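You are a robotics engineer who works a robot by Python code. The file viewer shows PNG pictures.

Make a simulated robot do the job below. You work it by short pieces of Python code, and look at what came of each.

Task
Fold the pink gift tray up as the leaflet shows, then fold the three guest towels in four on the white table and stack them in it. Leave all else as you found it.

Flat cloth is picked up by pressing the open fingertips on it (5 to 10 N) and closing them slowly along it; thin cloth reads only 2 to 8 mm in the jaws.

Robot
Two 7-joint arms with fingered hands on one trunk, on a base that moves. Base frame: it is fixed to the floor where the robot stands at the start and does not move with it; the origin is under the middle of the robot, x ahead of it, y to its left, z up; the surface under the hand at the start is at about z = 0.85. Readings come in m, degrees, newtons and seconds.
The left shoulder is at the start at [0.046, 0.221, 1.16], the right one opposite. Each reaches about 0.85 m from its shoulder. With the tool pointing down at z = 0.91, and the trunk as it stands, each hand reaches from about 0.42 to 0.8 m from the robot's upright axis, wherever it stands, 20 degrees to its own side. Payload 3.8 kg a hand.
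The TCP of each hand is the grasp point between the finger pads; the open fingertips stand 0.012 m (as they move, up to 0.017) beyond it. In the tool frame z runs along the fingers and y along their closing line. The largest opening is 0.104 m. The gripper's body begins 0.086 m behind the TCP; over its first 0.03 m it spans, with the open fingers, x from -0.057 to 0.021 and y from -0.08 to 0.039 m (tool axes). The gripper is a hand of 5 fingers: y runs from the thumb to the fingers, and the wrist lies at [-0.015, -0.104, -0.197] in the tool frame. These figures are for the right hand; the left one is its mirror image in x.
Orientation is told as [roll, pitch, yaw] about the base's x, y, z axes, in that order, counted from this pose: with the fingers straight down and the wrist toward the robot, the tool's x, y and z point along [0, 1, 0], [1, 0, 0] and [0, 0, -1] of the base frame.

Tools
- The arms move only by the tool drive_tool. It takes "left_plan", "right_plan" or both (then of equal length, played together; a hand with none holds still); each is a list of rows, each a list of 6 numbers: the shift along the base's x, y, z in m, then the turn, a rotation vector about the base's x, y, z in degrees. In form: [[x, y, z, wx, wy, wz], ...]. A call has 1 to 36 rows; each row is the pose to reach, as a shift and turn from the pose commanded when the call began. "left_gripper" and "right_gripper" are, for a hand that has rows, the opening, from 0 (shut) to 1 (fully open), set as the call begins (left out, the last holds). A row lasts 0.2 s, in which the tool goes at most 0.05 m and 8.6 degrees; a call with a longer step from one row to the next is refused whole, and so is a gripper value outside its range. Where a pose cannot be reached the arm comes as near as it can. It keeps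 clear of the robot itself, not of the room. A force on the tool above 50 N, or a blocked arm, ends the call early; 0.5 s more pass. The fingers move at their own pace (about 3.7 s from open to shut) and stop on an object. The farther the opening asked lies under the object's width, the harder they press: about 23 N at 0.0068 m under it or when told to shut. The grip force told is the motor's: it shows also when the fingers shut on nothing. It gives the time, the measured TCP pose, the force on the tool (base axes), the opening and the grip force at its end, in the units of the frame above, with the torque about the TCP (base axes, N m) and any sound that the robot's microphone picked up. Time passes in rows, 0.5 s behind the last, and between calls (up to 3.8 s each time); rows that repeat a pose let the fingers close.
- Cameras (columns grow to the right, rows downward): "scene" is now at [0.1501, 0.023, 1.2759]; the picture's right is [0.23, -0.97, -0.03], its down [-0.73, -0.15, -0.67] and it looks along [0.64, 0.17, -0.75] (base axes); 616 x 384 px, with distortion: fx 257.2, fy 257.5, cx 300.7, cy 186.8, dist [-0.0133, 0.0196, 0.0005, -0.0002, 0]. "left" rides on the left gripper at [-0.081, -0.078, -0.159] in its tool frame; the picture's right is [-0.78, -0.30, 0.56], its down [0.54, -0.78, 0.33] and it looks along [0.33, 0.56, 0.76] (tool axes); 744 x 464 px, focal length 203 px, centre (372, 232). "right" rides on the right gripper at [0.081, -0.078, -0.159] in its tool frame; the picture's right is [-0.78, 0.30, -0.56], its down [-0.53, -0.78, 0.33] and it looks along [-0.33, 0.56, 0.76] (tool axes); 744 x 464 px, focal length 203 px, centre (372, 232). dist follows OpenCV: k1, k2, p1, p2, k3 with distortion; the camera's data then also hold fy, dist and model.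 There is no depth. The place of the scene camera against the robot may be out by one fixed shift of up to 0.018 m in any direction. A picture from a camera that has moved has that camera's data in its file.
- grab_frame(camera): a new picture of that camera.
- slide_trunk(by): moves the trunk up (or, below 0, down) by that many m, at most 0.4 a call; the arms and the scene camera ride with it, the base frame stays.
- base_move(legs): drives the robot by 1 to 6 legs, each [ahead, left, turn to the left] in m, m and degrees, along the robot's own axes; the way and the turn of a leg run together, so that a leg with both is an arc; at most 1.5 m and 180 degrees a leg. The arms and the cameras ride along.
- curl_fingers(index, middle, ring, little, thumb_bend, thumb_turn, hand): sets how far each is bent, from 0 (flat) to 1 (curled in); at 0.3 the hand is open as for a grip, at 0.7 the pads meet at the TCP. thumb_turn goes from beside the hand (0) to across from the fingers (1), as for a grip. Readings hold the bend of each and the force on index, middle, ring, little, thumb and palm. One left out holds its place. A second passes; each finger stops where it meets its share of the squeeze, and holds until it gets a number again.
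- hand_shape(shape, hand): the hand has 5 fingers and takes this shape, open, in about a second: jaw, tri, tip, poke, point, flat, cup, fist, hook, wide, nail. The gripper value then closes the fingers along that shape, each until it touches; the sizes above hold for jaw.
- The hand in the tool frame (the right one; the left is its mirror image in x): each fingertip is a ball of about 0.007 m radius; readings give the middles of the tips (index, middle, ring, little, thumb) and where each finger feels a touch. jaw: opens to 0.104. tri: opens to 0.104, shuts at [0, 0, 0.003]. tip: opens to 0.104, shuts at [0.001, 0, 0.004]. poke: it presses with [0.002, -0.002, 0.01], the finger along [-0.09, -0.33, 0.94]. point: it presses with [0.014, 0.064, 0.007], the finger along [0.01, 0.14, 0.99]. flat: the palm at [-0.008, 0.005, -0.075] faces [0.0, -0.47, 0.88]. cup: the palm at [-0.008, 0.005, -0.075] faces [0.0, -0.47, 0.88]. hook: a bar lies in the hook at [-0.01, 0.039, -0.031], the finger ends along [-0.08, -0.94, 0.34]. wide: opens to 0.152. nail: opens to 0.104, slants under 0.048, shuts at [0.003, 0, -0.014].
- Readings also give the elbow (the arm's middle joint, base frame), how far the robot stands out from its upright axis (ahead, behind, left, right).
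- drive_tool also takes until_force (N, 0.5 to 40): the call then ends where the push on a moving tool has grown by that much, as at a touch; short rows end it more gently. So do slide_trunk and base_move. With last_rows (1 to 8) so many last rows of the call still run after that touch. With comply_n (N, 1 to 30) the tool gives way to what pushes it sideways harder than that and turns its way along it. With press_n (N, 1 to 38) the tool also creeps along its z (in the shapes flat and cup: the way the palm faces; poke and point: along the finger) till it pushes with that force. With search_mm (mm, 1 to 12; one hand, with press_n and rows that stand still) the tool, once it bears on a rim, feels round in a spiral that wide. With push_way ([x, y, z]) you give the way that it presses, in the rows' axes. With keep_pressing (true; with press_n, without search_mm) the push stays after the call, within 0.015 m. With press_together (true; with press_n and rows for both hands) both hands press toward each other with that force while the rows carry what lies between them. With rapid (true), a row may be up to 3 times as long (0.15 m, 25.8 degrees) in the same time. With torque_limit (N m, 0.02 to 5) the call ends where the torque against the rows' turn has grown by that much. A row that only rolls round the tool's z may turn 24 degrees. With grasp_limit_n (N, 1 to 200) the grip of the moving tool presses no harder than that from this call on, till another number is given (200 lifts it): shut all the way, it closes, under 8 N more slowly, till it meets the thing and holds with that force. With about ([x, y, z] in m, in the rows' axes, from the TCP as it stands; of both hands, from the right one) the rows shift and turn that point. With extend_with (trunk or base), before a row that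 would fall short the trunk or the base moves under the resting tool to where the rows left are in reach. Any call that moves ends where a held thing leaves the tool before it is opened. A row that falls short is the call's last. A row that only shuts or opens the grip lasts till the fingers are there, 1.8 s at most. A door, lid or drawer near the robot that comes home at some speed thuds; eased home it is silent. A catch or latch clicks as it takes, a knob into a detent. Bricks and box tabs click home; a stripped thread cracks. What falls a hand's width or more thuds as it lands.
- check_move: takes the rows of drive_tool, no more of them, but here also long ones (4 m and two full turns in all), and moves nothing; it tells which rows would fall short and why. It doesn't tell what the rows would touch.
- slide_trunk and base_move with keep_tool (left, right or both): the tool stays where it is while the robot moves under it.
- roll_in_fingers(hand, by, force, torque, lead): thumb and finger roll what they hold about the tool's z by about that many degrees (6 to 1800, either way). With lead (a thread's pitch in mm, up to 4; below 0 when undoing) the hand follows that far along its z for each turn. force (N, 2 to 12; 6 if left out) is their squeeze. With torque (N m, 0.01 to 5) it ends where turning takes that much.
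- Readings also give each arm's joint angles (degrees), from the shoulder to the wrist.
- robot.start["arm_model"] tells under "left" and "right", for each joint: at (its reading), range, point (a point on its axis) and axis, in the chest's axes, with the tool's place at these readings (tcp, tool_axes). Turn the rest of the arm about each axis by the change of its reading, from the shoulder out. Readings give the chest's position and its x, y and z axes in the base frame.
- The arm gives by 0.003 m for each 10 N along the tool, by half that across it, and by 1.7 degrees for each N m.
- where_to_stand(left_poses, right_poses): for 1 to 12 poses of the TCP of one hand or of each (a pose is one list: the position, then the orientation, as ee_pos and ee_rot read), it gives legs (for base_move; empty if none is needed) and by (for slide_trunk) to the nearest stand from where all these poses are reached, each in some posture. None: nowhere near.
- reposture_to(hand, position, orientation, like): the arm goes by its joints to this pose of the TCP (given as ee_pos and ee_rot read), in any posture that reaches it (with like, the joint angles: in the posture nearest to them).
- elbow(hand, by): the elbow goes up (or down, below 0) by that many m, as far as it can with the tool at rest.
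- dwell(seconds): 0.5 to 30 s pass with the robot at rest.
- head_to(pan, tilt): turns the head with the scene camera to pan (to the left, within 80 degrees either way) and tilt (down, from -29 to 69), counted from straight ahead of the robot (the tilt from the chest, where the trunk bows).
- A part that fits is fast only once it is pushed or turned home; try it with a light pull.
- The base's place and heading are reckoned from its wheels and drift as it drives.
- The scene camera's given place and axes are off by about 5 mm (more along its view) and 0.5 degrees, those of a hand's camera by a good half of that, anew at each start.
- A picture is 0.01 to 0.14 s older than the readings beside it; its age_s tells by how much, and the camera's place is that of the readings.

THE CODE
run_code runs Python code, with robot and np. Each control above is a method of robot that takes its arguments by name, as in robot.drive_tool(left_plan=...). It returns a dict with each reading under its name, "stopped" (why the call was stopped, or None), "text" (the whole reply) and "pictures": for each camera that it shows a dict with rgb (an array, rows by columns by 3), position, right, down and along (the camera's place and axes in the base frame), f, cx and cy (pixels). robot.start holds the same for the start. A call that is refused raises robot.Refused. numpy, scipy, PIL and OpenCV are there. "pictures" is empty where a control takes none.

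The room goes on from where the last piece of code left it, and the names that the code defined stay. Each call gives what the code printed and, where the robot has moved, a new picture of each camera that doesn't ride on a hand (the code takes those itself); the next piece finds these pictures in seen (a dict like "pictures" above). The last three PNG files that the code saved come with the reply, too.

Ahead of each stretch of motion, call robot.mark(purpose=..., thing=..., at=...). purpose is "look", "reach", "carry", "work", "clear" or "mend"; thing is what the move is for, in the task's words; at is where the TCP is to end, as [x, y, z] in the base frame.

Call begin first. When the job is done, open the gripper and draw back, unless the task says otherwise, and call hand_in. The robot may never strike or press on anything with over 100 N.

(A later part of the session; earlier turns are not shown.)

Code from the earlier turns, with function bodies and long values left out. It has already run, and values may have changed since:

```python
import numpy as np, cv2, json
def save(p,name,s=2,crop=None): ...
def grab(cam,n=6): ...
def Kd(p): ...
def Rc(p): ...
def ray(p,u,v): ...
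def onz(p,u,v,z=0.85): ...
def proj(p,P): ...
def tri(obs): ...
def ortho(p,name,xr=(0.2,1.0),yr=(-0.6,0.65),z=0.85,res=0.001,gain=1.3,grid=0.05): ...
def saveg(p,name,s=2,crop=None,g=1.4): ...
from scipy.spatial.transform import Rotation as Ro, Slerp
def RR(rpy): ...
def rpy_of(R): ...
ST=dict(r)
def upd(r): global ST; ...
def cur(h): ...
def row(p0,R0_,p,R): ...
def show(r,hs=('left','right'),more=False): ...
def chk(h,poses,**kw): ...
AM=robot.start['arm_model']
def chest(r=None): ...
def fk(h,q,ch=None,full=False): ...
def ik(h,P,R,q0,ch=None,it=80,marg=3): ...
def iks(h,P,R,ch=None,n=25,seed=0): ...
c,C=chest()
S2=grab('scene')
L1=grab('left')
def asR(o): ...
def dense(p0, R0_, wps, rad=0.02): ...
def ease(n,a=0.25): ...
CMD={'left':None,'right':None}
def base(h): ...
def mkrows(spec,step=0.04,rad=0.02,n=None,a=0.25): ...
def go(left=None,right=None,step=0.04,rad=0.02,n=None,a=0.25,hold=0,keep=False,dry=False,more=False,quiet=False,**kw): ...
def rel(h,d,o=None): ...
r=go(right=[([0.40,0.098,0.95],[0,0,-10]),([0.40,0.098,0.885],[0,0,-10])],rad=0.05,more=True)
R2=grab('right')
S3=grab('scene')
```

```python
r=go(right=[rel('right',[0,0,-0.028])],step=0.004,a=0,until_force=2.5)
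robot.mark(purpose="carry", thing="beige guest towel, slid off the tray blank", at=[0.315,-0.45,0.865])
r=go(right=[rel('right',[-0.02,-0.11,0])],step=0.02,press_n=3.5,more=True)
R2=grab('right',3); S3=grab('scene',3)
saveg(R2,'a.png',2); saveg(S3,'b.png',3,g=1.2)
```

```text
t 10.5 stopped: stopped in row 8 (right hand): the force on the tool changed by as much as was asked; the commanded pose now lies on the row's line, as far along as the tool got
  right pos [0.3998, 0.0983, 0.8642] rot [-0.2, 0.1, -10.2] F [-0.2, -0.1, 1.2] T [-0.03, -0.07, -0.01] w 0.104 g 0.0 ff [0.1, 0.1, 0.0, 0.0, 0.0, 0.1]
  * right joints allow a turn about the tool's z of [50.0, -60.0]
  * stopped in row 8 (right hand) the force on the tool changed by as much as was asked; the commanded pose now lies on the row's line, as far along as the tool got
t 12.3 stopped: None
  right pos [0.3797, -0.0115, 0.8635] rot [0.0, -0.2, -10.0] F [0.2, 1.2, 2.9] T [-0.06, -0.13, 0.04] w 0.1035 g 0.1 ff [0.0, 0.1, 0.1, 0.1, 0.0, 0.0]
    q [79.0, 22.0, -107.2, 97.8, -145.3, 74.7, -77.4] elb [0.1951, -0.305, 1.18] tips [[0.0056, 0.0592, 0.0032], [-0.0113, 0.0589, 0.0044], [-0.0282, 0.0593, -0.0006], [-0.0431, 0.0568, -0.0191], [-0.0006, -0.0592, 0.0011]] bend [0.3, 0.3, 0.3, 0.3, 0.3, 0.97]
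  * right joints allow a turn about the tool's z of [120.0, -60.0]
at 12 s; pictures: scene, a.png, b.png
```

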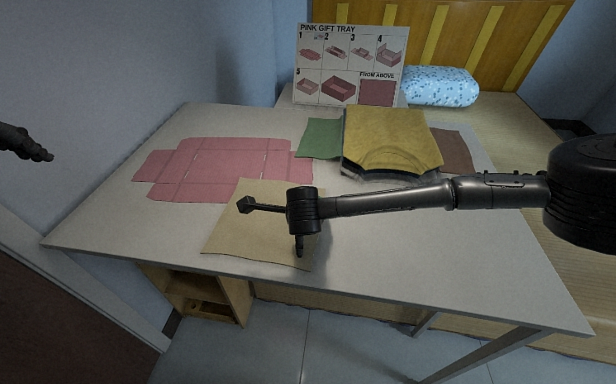

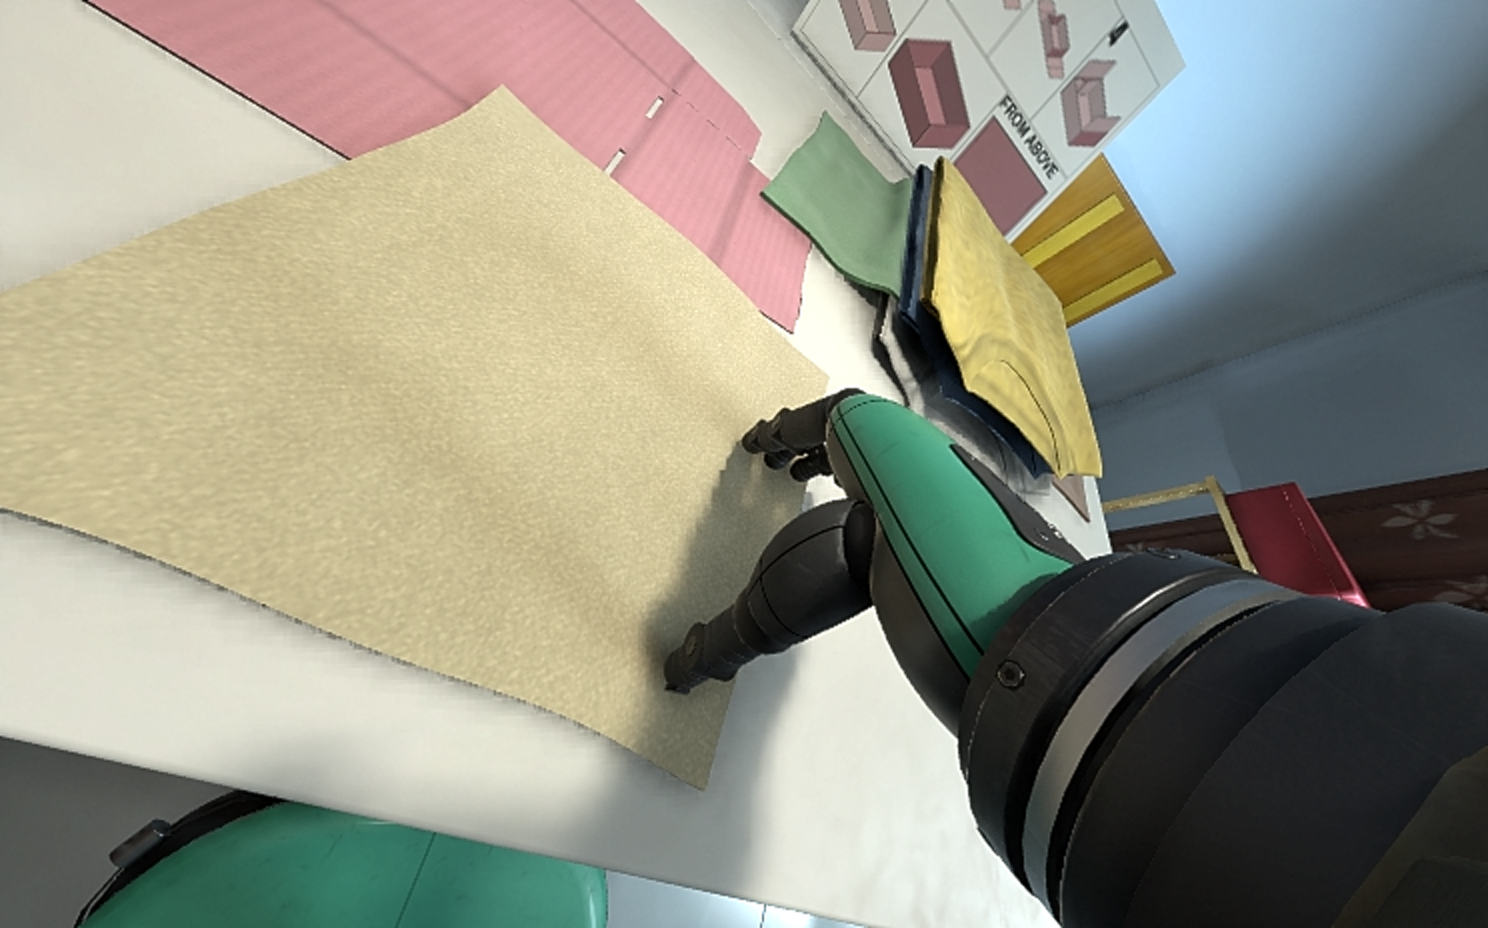

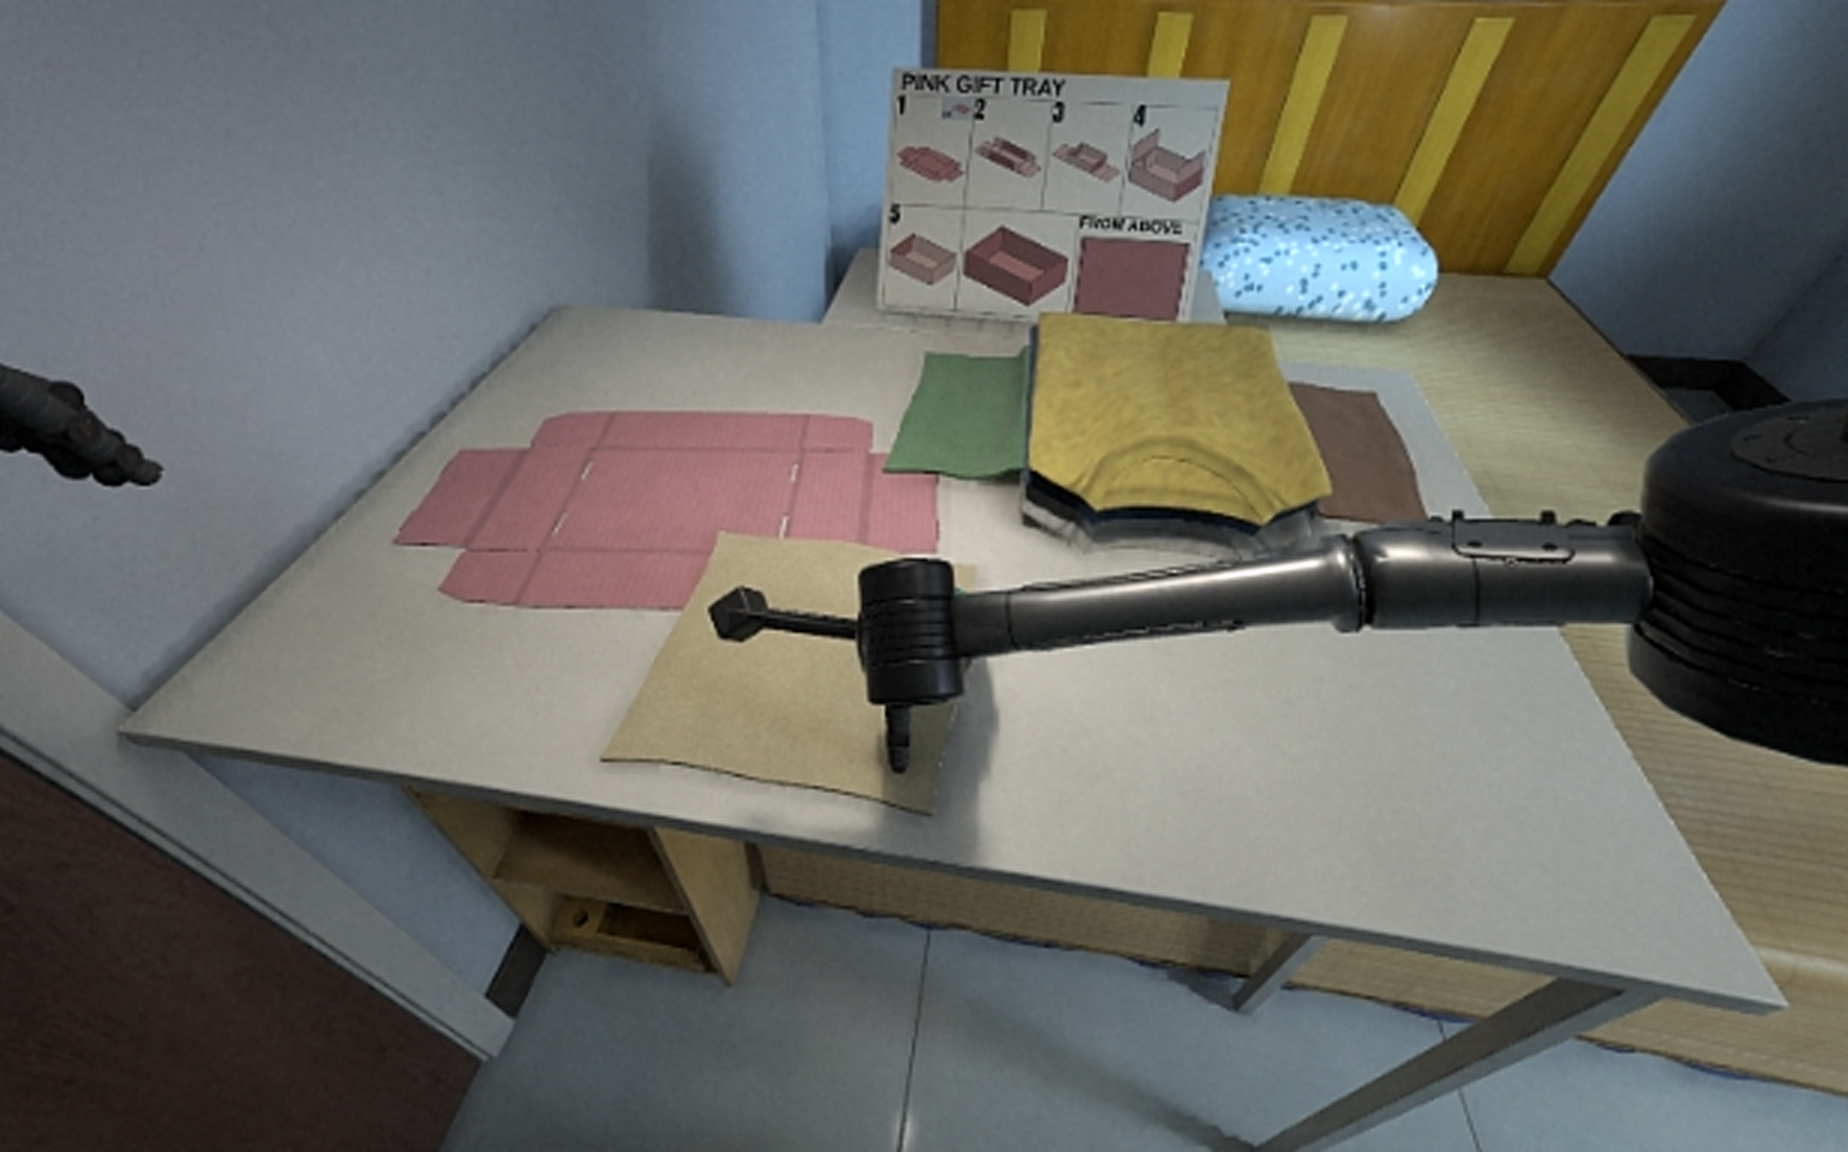

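```python
r=go(right=[rel('right',[-0.066,-0.425,0])],step=0.03,press_n=3.5,more=True)
robot.mark(purpose="clear", thing="beige guest towel", at=[0.33,-0.42,0.96])
r=go(right=[rel('right',[0,0,0.04]),rel('right',[0.03,0.03,0.10])],more=True)
R2=grab('right',3); S3=grab('scene',3)
saveg(R2,'a.png',2); saveg(S3,'b.png',3,g=1.2)
```

```text
t 16.2 stopped: None
  right pos [0.3138, -0.4357, 0.8642] rot [0.1, -0.2, -9.7] F [-0.4, 1.5, 4.5] T [-0.08, -0.18, 0.04] w 0.1035 g 0.2 ff [0.1, 0.0, 0.0, 0.1, 0.0, 0.0]
    q [82.6, 91.1, -114.0, 110.3, -141.1, 31.4, -119.3] elb [-0.057, -0.5142, 1.239] tips [[0.0056, 0.0592, 0.0032], [-0.0113, 0.0589, 0.0044], [-0.0282, 0.0593, -0.0006], [-0.0431, 0.0568, -0.0191], [-0.0006, -0.0592, 0.0011]] bend [0.3, 0.31, 0.3, 0.3, 0.3, 0.97]
  * right joints allow a turn about the tool's z of [320.0, -10.0]
t 17.5 stopped: None
  right pos [0.3438, -0.4069, 0.9623] rot [0.1, 0.3, -10.0] F [0.0, 0.0, 0.3] T [0.0, 0.01, 0.0] w 0.1037 g 0.0 ff [0.0, 0.0, 0.0, 0.1, 0.1, 0.0]
    q [88.2, 92.2, -101.9, 116.9, -125.3, 47.6, -130.5] elb [-0.0591, -0.514, 1.2471] tips [[0.0056, 0.0592, 0.0032], [-0.0112, 0.0594, 0.0032], [-0.0282, 0.0593, -0.0006], [-0.0431, 0.0568, -0.0191], [-0.0006, -0.0592, 0.0011]] bend [0.3, 0.3, 0.3, 0.3, 0.3, 0.97]
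  * right joints allow a turn about the tool's z of [330.0, -20.0]
at 17 s; pictures: scene, a.png, b.png
```

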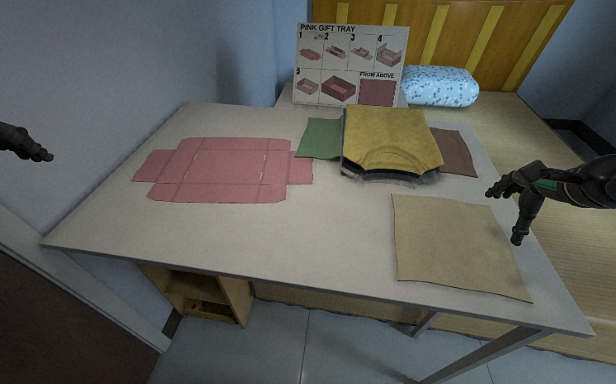

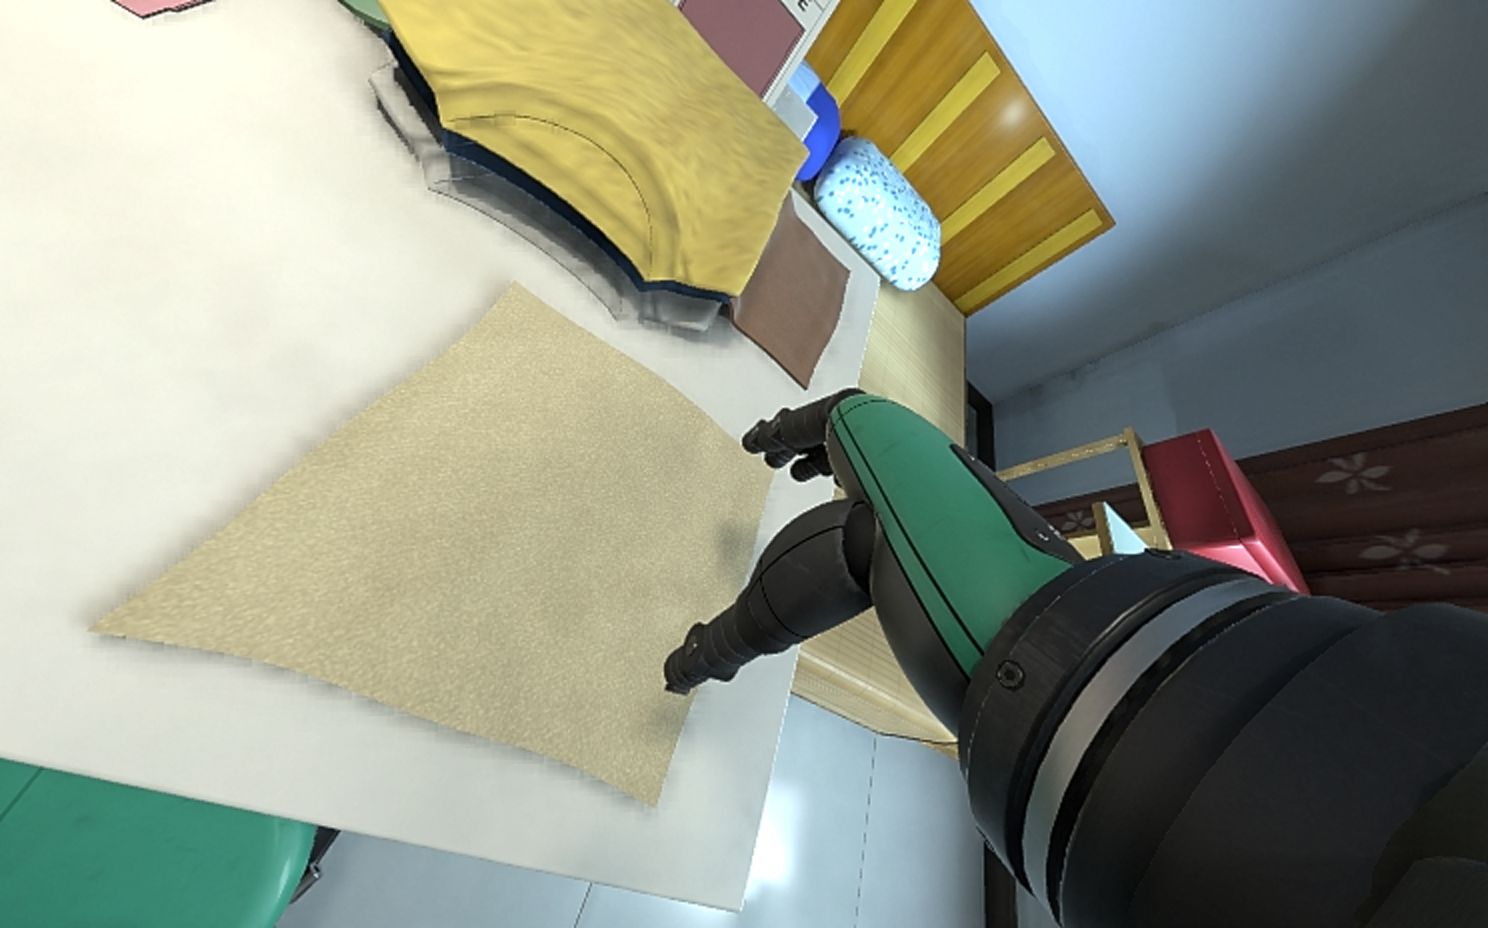

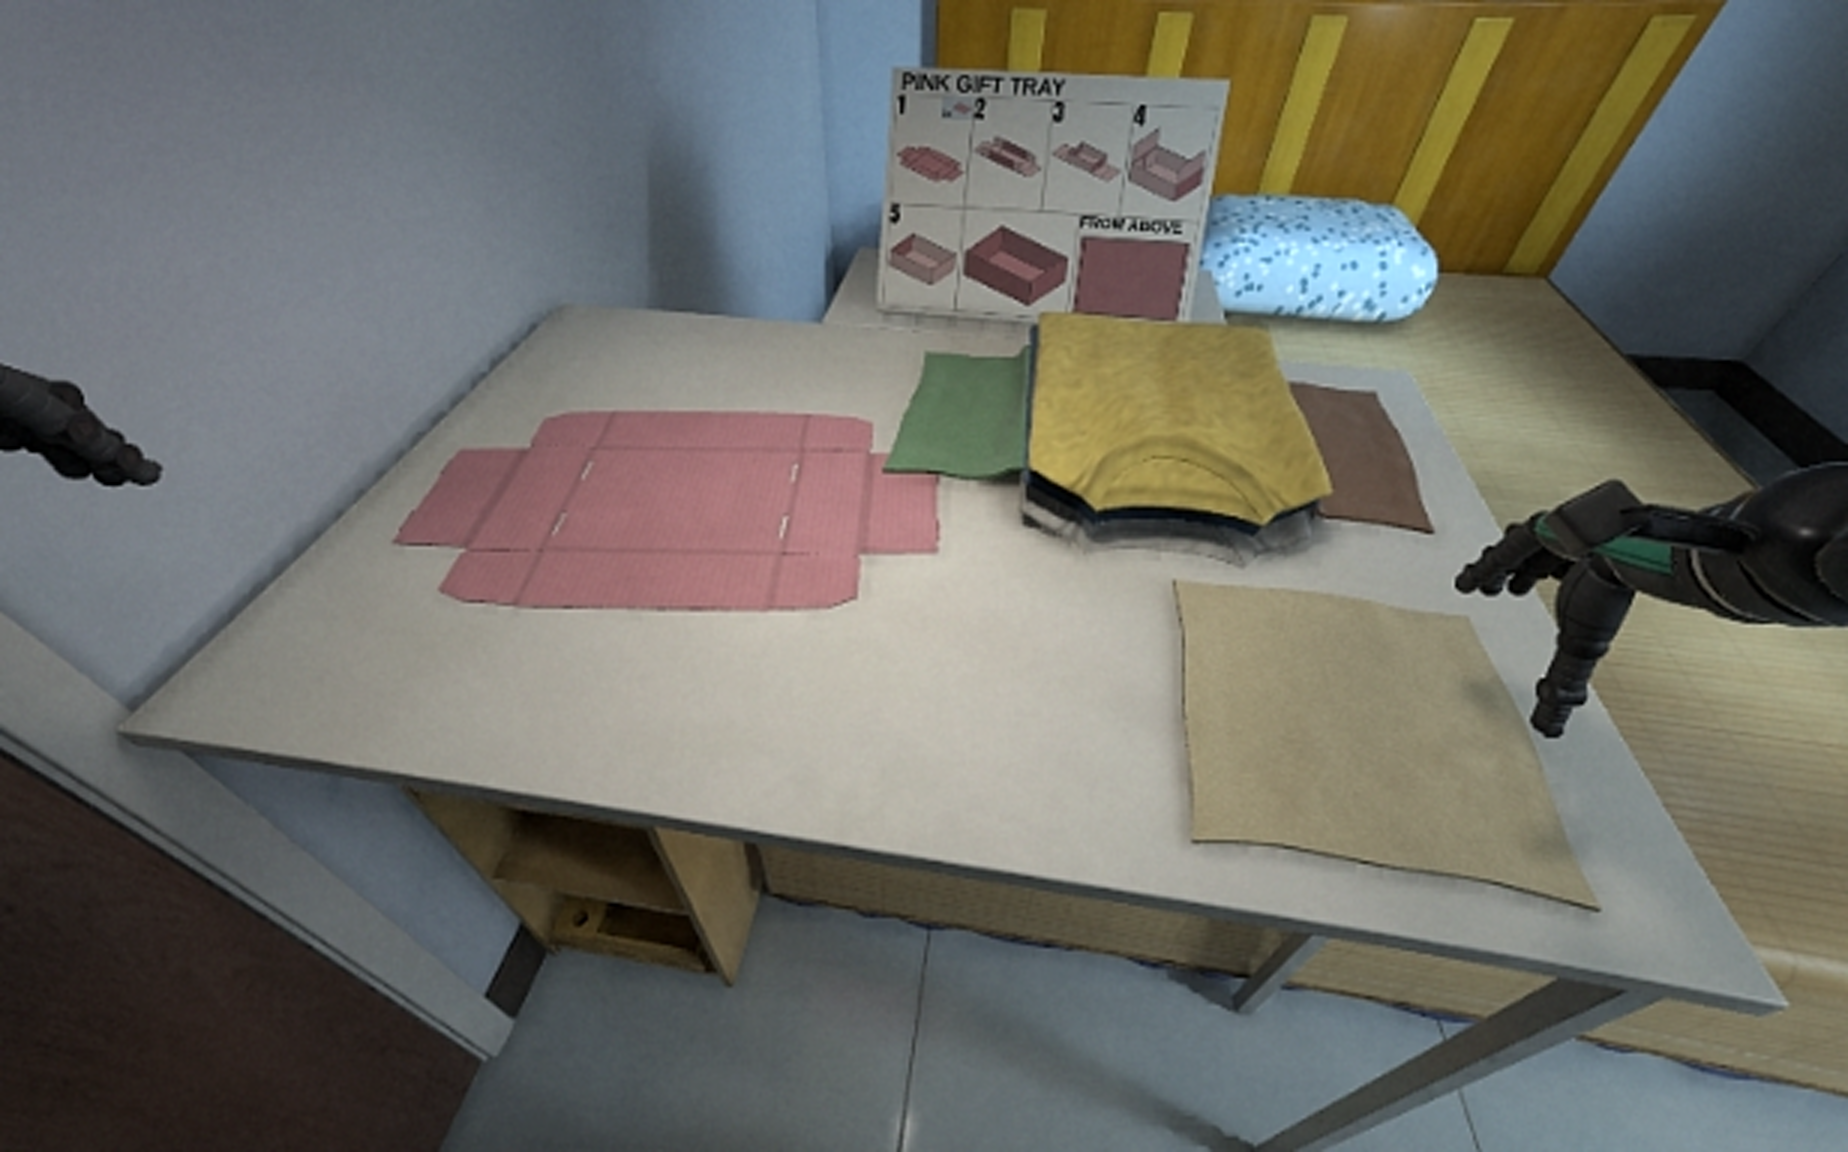

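```python
from scipy.optimize import least_squares
px=lambda X,Y,s:((X+.5)/s-.5,(Y+.5)/s-.5)
pts=[((393,543),(0.561,0.489,.851)),((457,451),(0.714,0.485,.851)),((937,551),(0.545,-0.035,.851)),((808,417),(0.778,0.106,.851)),((611,412),(0.786,0.332,.851)),((516,605),(0.48,0.342,.851))]
for a,b,z in [((515,281),(1173,580),.854),((89,631),(1194,841),.854),((656,806),(1598,909),.854),((742,909),(1786,1003),.85),((808,388),(1432,531),.854)]:
    P=onz(R2,*px(*a,2),z); print(P.round(3)); pts.append((b,P))
p_,R_=cur('right'); pts.append(((1550,722),p_+R_@np.array(ST['right_fingertips'][4]))); pts.append(((1466,580),p_+R_@np.array(ST['right_fingertips'][0])))
p_,R_=cur('left'); pts.append(((150,473),p_+R_@np.array(ST['left_fingertips'][0])))
def corr(p,x):
    q=dict(p); R=Ro.from_rotvec(x[3:6]).as_matrix()@Rc(p); q['right'],q['down'],q['along']=R; q['position']=np.array(p['position'])+x[:3]; return q
def res(x):
    q=corr(S3,x); return np.r_[np.concatenate([proj(q,P)[0]-px(*uv,3) for uv,P in pts]),x[:3]/0.03,x[3:]/0.015]
f=least_squares(res,np.zeros(6),loss='soft_l1'); XS=f.x; print(XS[:3].round(4),np.degrees(XS[3:]).round(2)); print(res(XS)[:-6].reshape(-1,2).round(1))
def gs(n=4): return corr(grab('scene',n),XS)
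S3c=corr(S3,XS); SSTART=corr(S2,XS)
ortho(S3c,'a.png',xr=(0.1,1.1),yr=(-0.7,0.65))
```

```text
[ 0.508 -0.252  0.854]
[ 0.263 -0.204  0.854]
[ 0.219 -0.446  0.854]
[ 0.172 -0.518  0.85 ]
[ 0.574 -0.522  0.854]
[-0.0039 -0.0095 -0.0209] [-0.44  0.52  0.13]
[[ 0.1  0.3]
 [ 2.1 -0.3]
 [-0.6  1.4]
 [ 0.4 -0. ]
 [ 2.3  0.5]
 [-0.7  0.2]
 [ 0.6  0.4]
 [-0.2 -1.1]
 [-0.3 -0.4]
 [-1.4 -0.7]
 [ 1.5  0.5]
 [ 0.6 -0.4]
 [ 1.3  1.2]
 [-4.3  0.1]]
at 17 s; pictures: a.png
```

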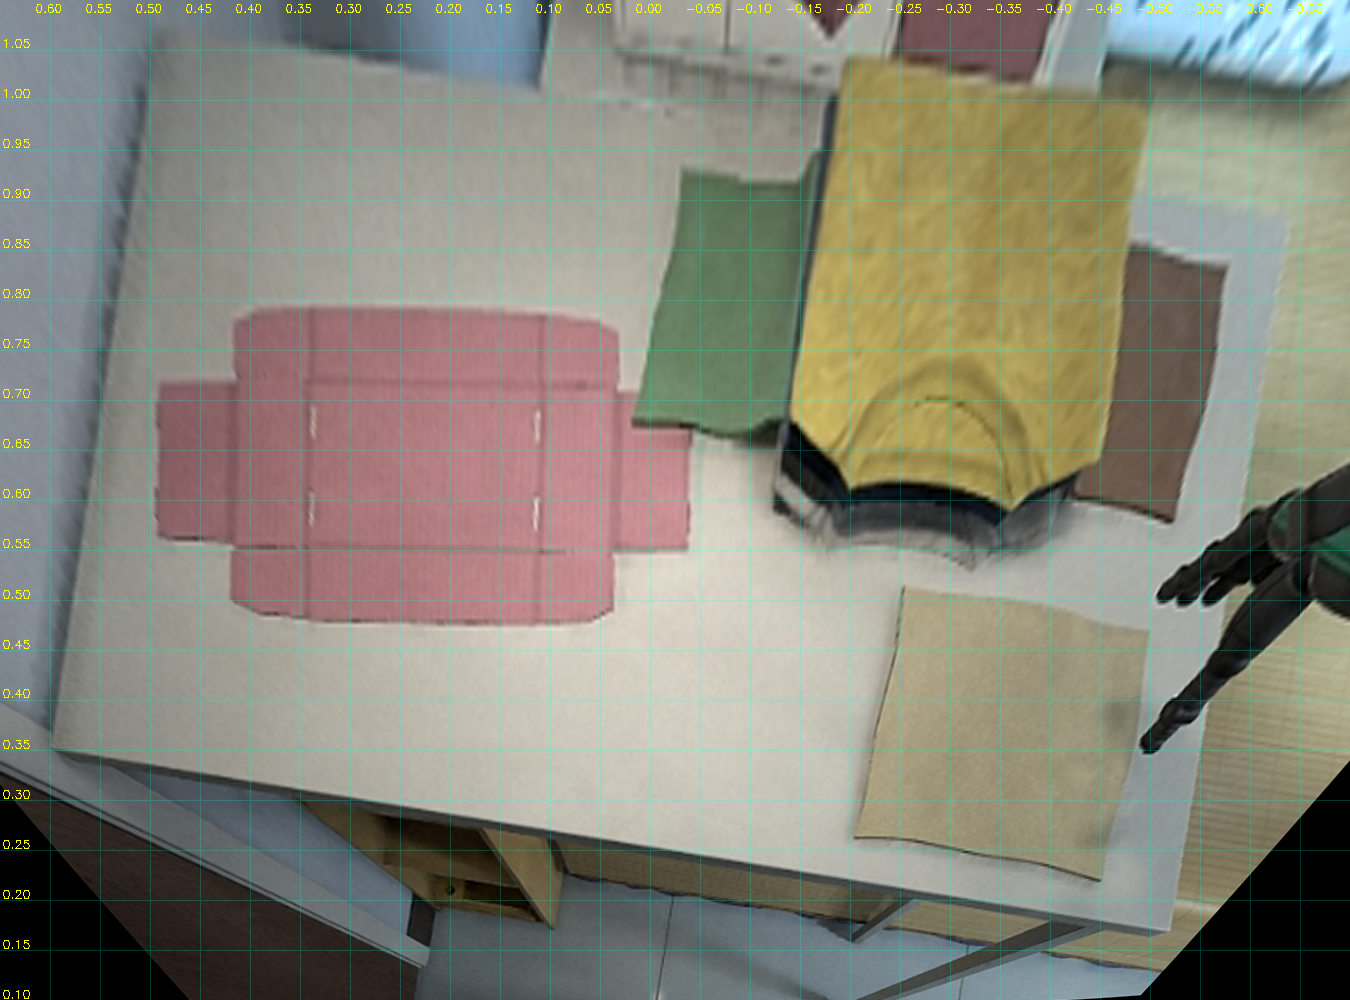

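```python
def simq(h,wps,q0=None,start=None,pr=True):
    # my own rough prediction of the joints along a path
    q=np.array(q0 if q0 is not None else ST[h+'_joint angles'],float); p,R=start or base(h)
    for w in wps:
        P,Q,L=dense(p,R,[w]); emax=0
        for i in np.linspace(0,len(P)-1,max(2,int(L/0.02))).astype(int):
            q,e=ik(h,P[i],Q[int(i)].as_matrix(),q); emax=max(emax,e)
        p,R=np.array(w[0]),asR(w[1])
        if pr: print(np.round(w[0],3),rpy_of(R).round(),'q',q.round(),'elb',fk(h,q,None,True)[2][3].round(2),'err',round(emax,3))
    return q
wl=[([0.545,0.225,0.93],[0,0,0]),([0.545,0.225,0.862],[0,0,0]),([0.42,0.20,0.862],[0,0,0]),([0.361,0.111,0.862],[0,0,0]),([0.40,0.14,0.89],[0,0,-40]),([0.433,0.165,0.862],[0,0,-80])]
simq('left',wl); go(left=wl,dry=True,step=0.05,a=0)
wr=[([0.56,0.02,0.93],[0,20,10]),([0.58,0.02,0.875],[0,20,10]),([0.48,0.02,0.93],[0,0,10]),([0.31,0.02,0.875],[0,-20,10])]
simq('right',wr); go(right=wr,dry=True,step=0.05,a=0)
```

```text
[0.545 0.225 0.93 ] [0. 0. 0.] q [ 45.  23. -28.  74.  25. -69.  19.] elb [0.13 0.32 1.07] err 0.0
[0.545 0.225 0.862] [0. 0. 0.] q [ 42.  21. -29.  66.  23. -60.  18.] elb [0.12 0.31 1.05] err 0.0
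[0.42  0.2   0.862] [0. 0. 0.] q [ 19.  32. -27. 102.  17. -69.  31.] elb [0.02 0.36 1.02] err 0.0
[0.361 0.111 0.862] [0. 0. 0.] q [ 15.  25. -35. 112.   5. -78.  41.] elb [0.01 0.33 0.99] err 0.0
[0.4  0.14 0.89] [  0.   0. -40.] q [ 27.  37. -33. 102.  48. -64.  -6.] elb [0.05 0.38 1.04] err 0.0
[0.433 0.165 0.862] [  0.   0. -80.] q [ 43.  31. -37.  70.  78. -75. -66.] elb [0.11 0.35 1.07] err 0.0
23 rows; every row is in reach
left fingertips at the last pose, as now bent (base frame): [[0.437, 0.107, 0.859], [0.454, 0.109, 0.858], [0.471, 0.111, 0.862], [0.485, 0.116, 0.881], [0.423, 0.223, 0.86]]
[0.56 0.02 0.93] [ 0. 20. 10.] q [  83.  -15.  -97.    8.  -91.   62. -165.] elb [ 0.19 -0.12  1.2 ] err 0.032
[0.58  0.02  0.875] [ 0. 20. 10.] q [  77.  -14. -103.    8.  -86.   56. -165.] elb [ 0.19 -0.12  1.18] err 0.062
[0.48 0.02 0.93] [ 0.  0. 10.] q [  83.  -20. -144.    5.  -44.   53. -169.] elb [ 0.18 -0.11  1.18] err 0.088
[0.31  0.02  0.875] [ -0. -20.  10.] q [  66.  -20.  -81.    5. -111.   41. -169.] elb [ 0.16 -0.09  1.14] err 0.251
17 rows; right hand would fall short: row 10, 11 (row 10: the arm is stretched; short by 0.04 m and 2.0 degrees; another posture of the arm reaches the last pose; with extend_with the robot looks for a place from which the rows are in reach)
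right fingertips at the last pose, as now bent (base frame): [[0.364, 0.036, 0.893], [0.367, 0.019, 0.893], [0.369, 0.002, 0.896], [0.363, -0.014, 0.913], [0.256, 0.011, 0.853]]
at 17 s; pictures: scene
```

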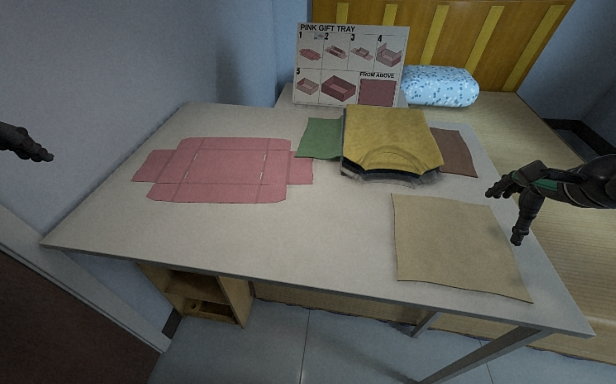

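```python
robot.mark(purpose="reach", thing="pink gift tray blank", at=[0.578,0.222,0.864])
r=go(left=[([0.55,0.24,0.95],[0,0,0]),([0.578,0.222,0.875],[0,0,0])],rad=0.06,more=True)
r=go(left=[rel('left',[0,0,-0.02])],step=0.004,a=0,until_force=2.5)
robot.mark(purpose="carry", thing="pink gift tray blank, slid in front of the robot", at=[0.354,0.088,0.864])
r=go(left=[rel('left',[-0.07,0,0])],step=0.02,press_n=5,more=True)
L2=grab('left',3); S4=gs()
saveg(L2,'a.png',2); saveg(S4,'b.png',3,g=1.2)
```

```text
t 20.6 stopped: None
  left pos [0.578, 0.2209, 0.8751] rot [-0.1, 0.0, -0.1] F [-0.1, -0.1, 0.3] T [0.01, 0.0, 0.01] w 0.1037 g 0.1 ff [0.0, 0.1, 0.0, 0.1, 0.0, 0.0]
    q [49.0, 16.9, -28.7, 55.0, 23.1, -57.5, 14.5] elb [0.1489, 0.292, 1.077] tips [[-0.0057, 0.0571, 0.0029], [0.0103, 0.0587, 0.004], [0.0277, 0.0602, -0.0002], [0.0428, 0.0575, -0.0194], [0.0004, -0.0594, 0.0021]] bend [0.3, 0.3, 0.3, 0.3, 0.3, 0.97]
  * left joints allow a turn about the tool's z of [40.0, -60.0]
t 22.2 stopped: stopped in row 6 (left hand): the force on the tool changed by as much as was asked; the commanded pose now lies on the row's line, as far along as the tool got
  left pos [0.5785, 0.2218, 0.8626] rot [-0.2, -0.1, 0.0] F [0.1, -0.1, 0.9] T [0.04, -0.03, 0.04] w 0.1037 g 0.0 ff [0.0, 0.7, 0.0, 0.1, 0.0, 0.0]
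  * left_touch [None, [0.0069, 0.0622, 0.012], None, None, None]
  * left joints allow a turn about the tool's z of [40.0, -60.0]
  * stopped in row 6 (left hand) the force on the tool changed by as much as was asked; the commanded pose now lies on the row's line, as far along as the tool got
t 23.7 stopped: None
  left pos [0.5099, 0.2218, 0.8625] rot [-0.2, -1.1, 0.2] F [1.9, -0.1, 5.5] T [0.07, -0.32, 0.0] w 0.104 g 0.0 ff [0.1, 5.4, 0.0, 0.0, 0.1, 0.1]
    q [33.3, 24.6, -26.8, 79.3, 20.5, -62.4, 21.9] elb [0.0868, 0.33, 1.0349] tips [[-0.0057, 0.0571, 0.0029], [0.0108, 0.0615, 0.0028], [0.0277, 0.0602, -0.0002], [0.0428, 0.0575, -0.0194], [0.0004, -0.0594, 0.0021]] bend [0.3, 0.29, 0.3, 0.3, 0.3, 0.97]
  * left_touch [None, [0.0092, 0.0641, 0.0105], None, None, None]
  * left joints allow a turn about the tool's z of [80.0, -90.0]
at 24 s; pictures: scene, a.png, b.png
```

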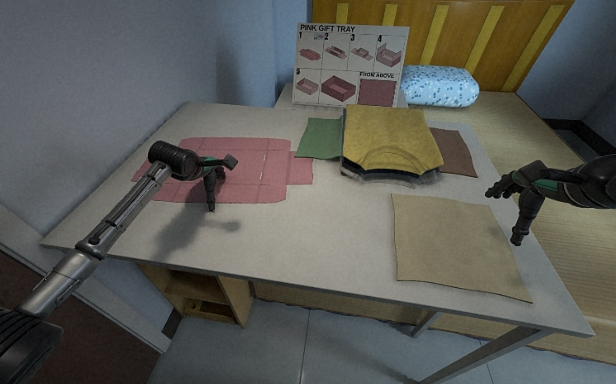

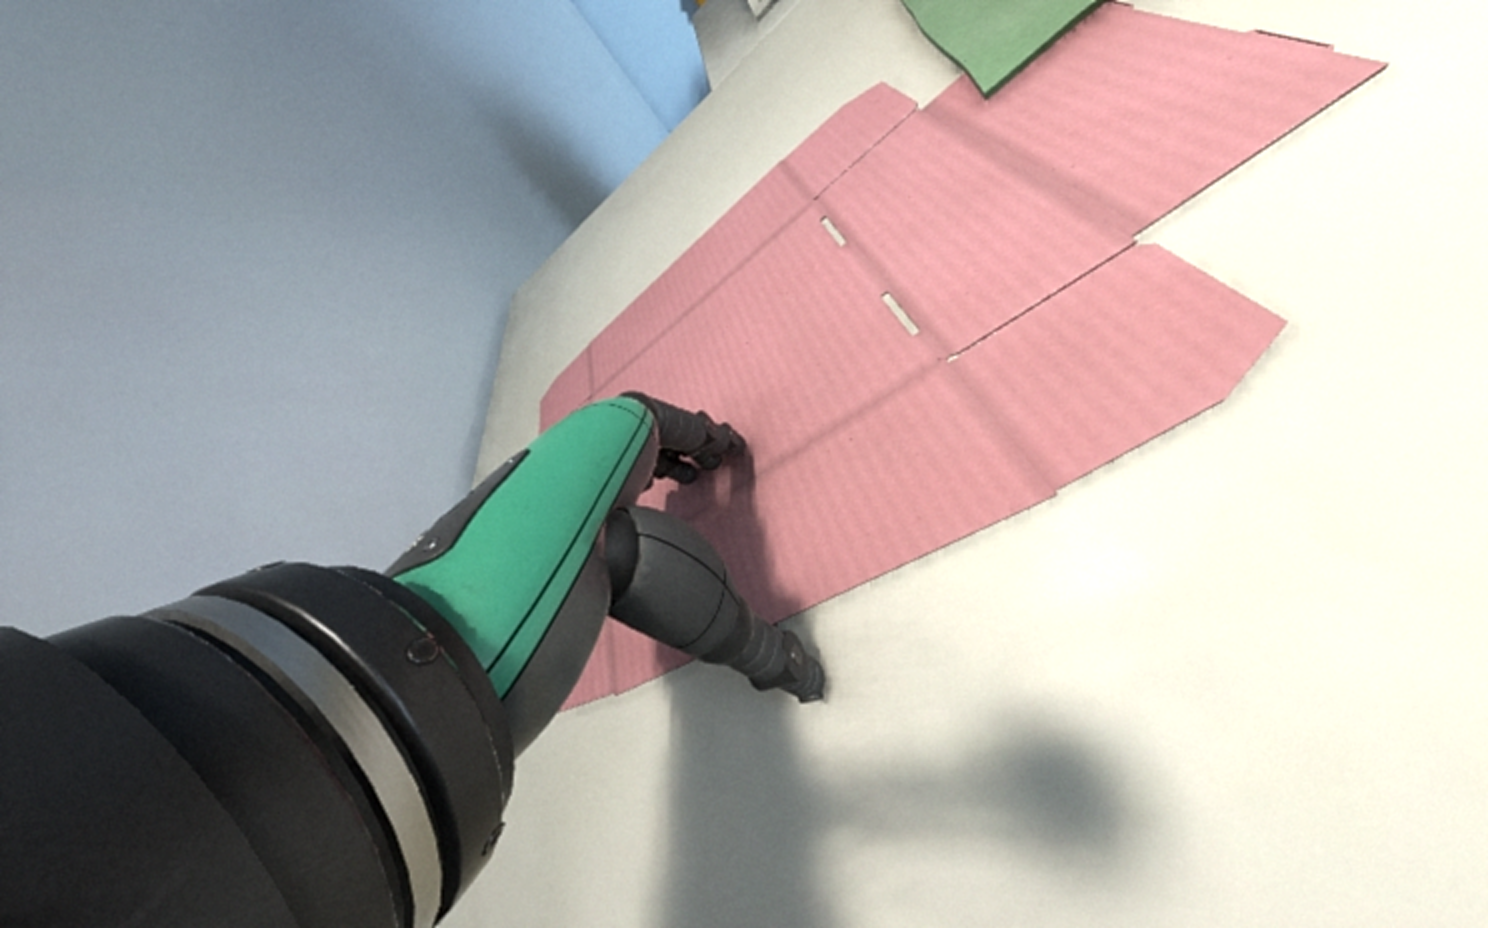

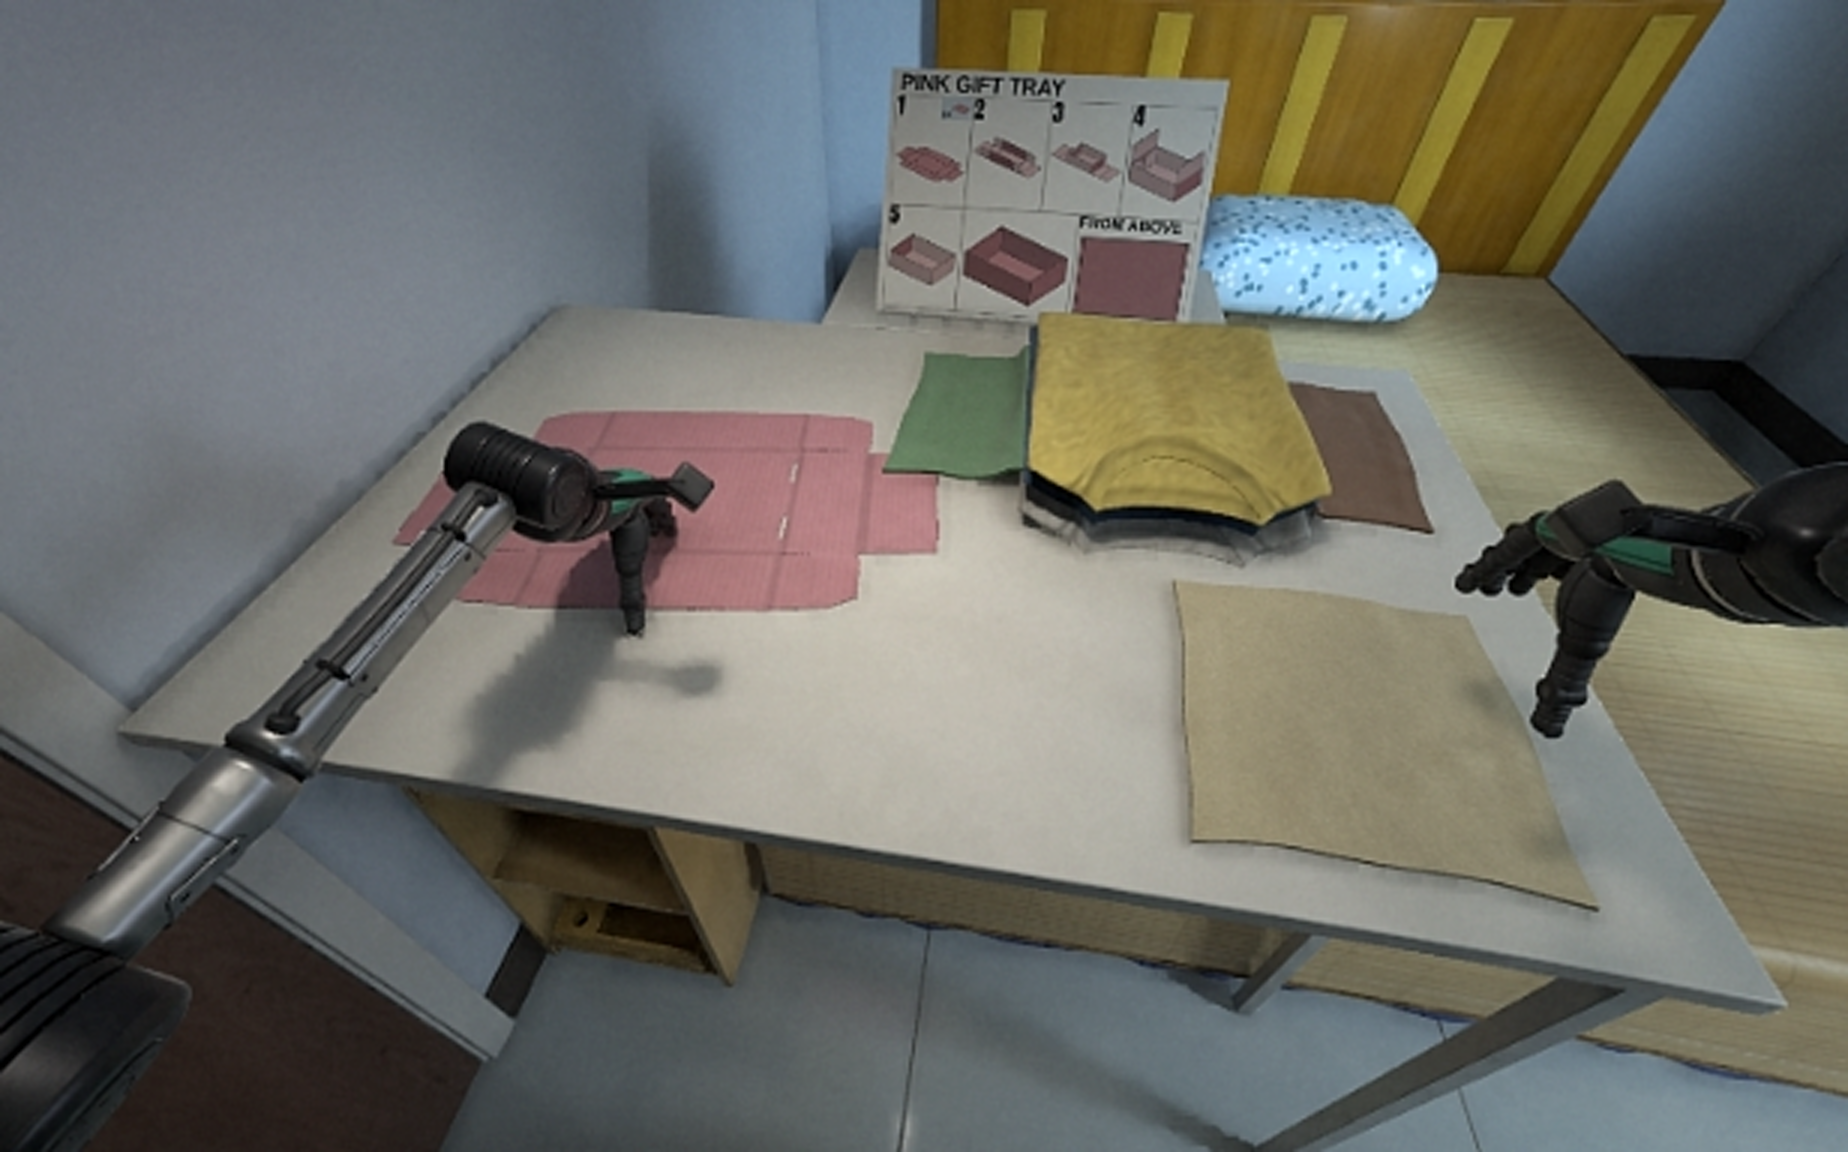

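```python
robot.mark(purpose="mend", thing="pink gift tray blank, taken with the finger pads", at=[0.515,0.215,0.84])
r=go(left=[rel('left',[0.005,-0.007,0.012],[0,4,0])],step=0.02)
r=upd(robot.hand_shape(shape='flat',hand='left')); show(r,('left',),True)
def tips(h):
    p,R=cur(h); return p+np.array(ST[h+'_fingertips'])@R.T
print(tips('left').round(4))
L2=grab('left',3); saveg(L2,'a.png',2)
```

```text
t 24.8 stopped: None
  left pos [0.5124, 0.2148, 0.8703] rot [-0.1, 4.9, -0.4] F [-0.2, 0.0, -0.1] T [0.01, -0.02, 0.01] w 0.1035 g 0.0 ff [0.0, 0.0, 0.0, 0.1, 0.0, 0.1]
  * left joints allow a turn about the tool's z of [70.0, -80.0]
t 25.7 stopped: None
  left pos [0.5129, 0.2151, 0.8705] rot [0.0, 4.9, -0.4] F [-0.1, 0.0, -0.1] T [0.01, -0.02, 0.0] w 0.0 g 0.1 ff [0.0, 0.1, 0.0, 0.0, 0.0, 0.0]
    q [38.9, 22.2, -27.6, 74.0, 23.4, -68.8, 19.1] elb [0.1098, 0.319, 1.0481] tips [[-0.0113, 0.0928, -0.0198], [0.0112, 0.102, -0.016], [0.0323, 0.0943, -0.0213], [0.0541, 0.075, -0.033], [-0.0457, 0.0538, -0.0455]] bend [0.02, 0.03, 0.03, 0.02, 0.34, 0.11]
[[0.607  0.2031 0.8823]
 [0.616  0.2256 0.8777]
 [0.6089 0.2467 0.8837]
 [0.5908 0.2687 0.897 ]
 [0.5701 0.169  0.9112]]
at 26 s; pictures: scene, a.png
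```

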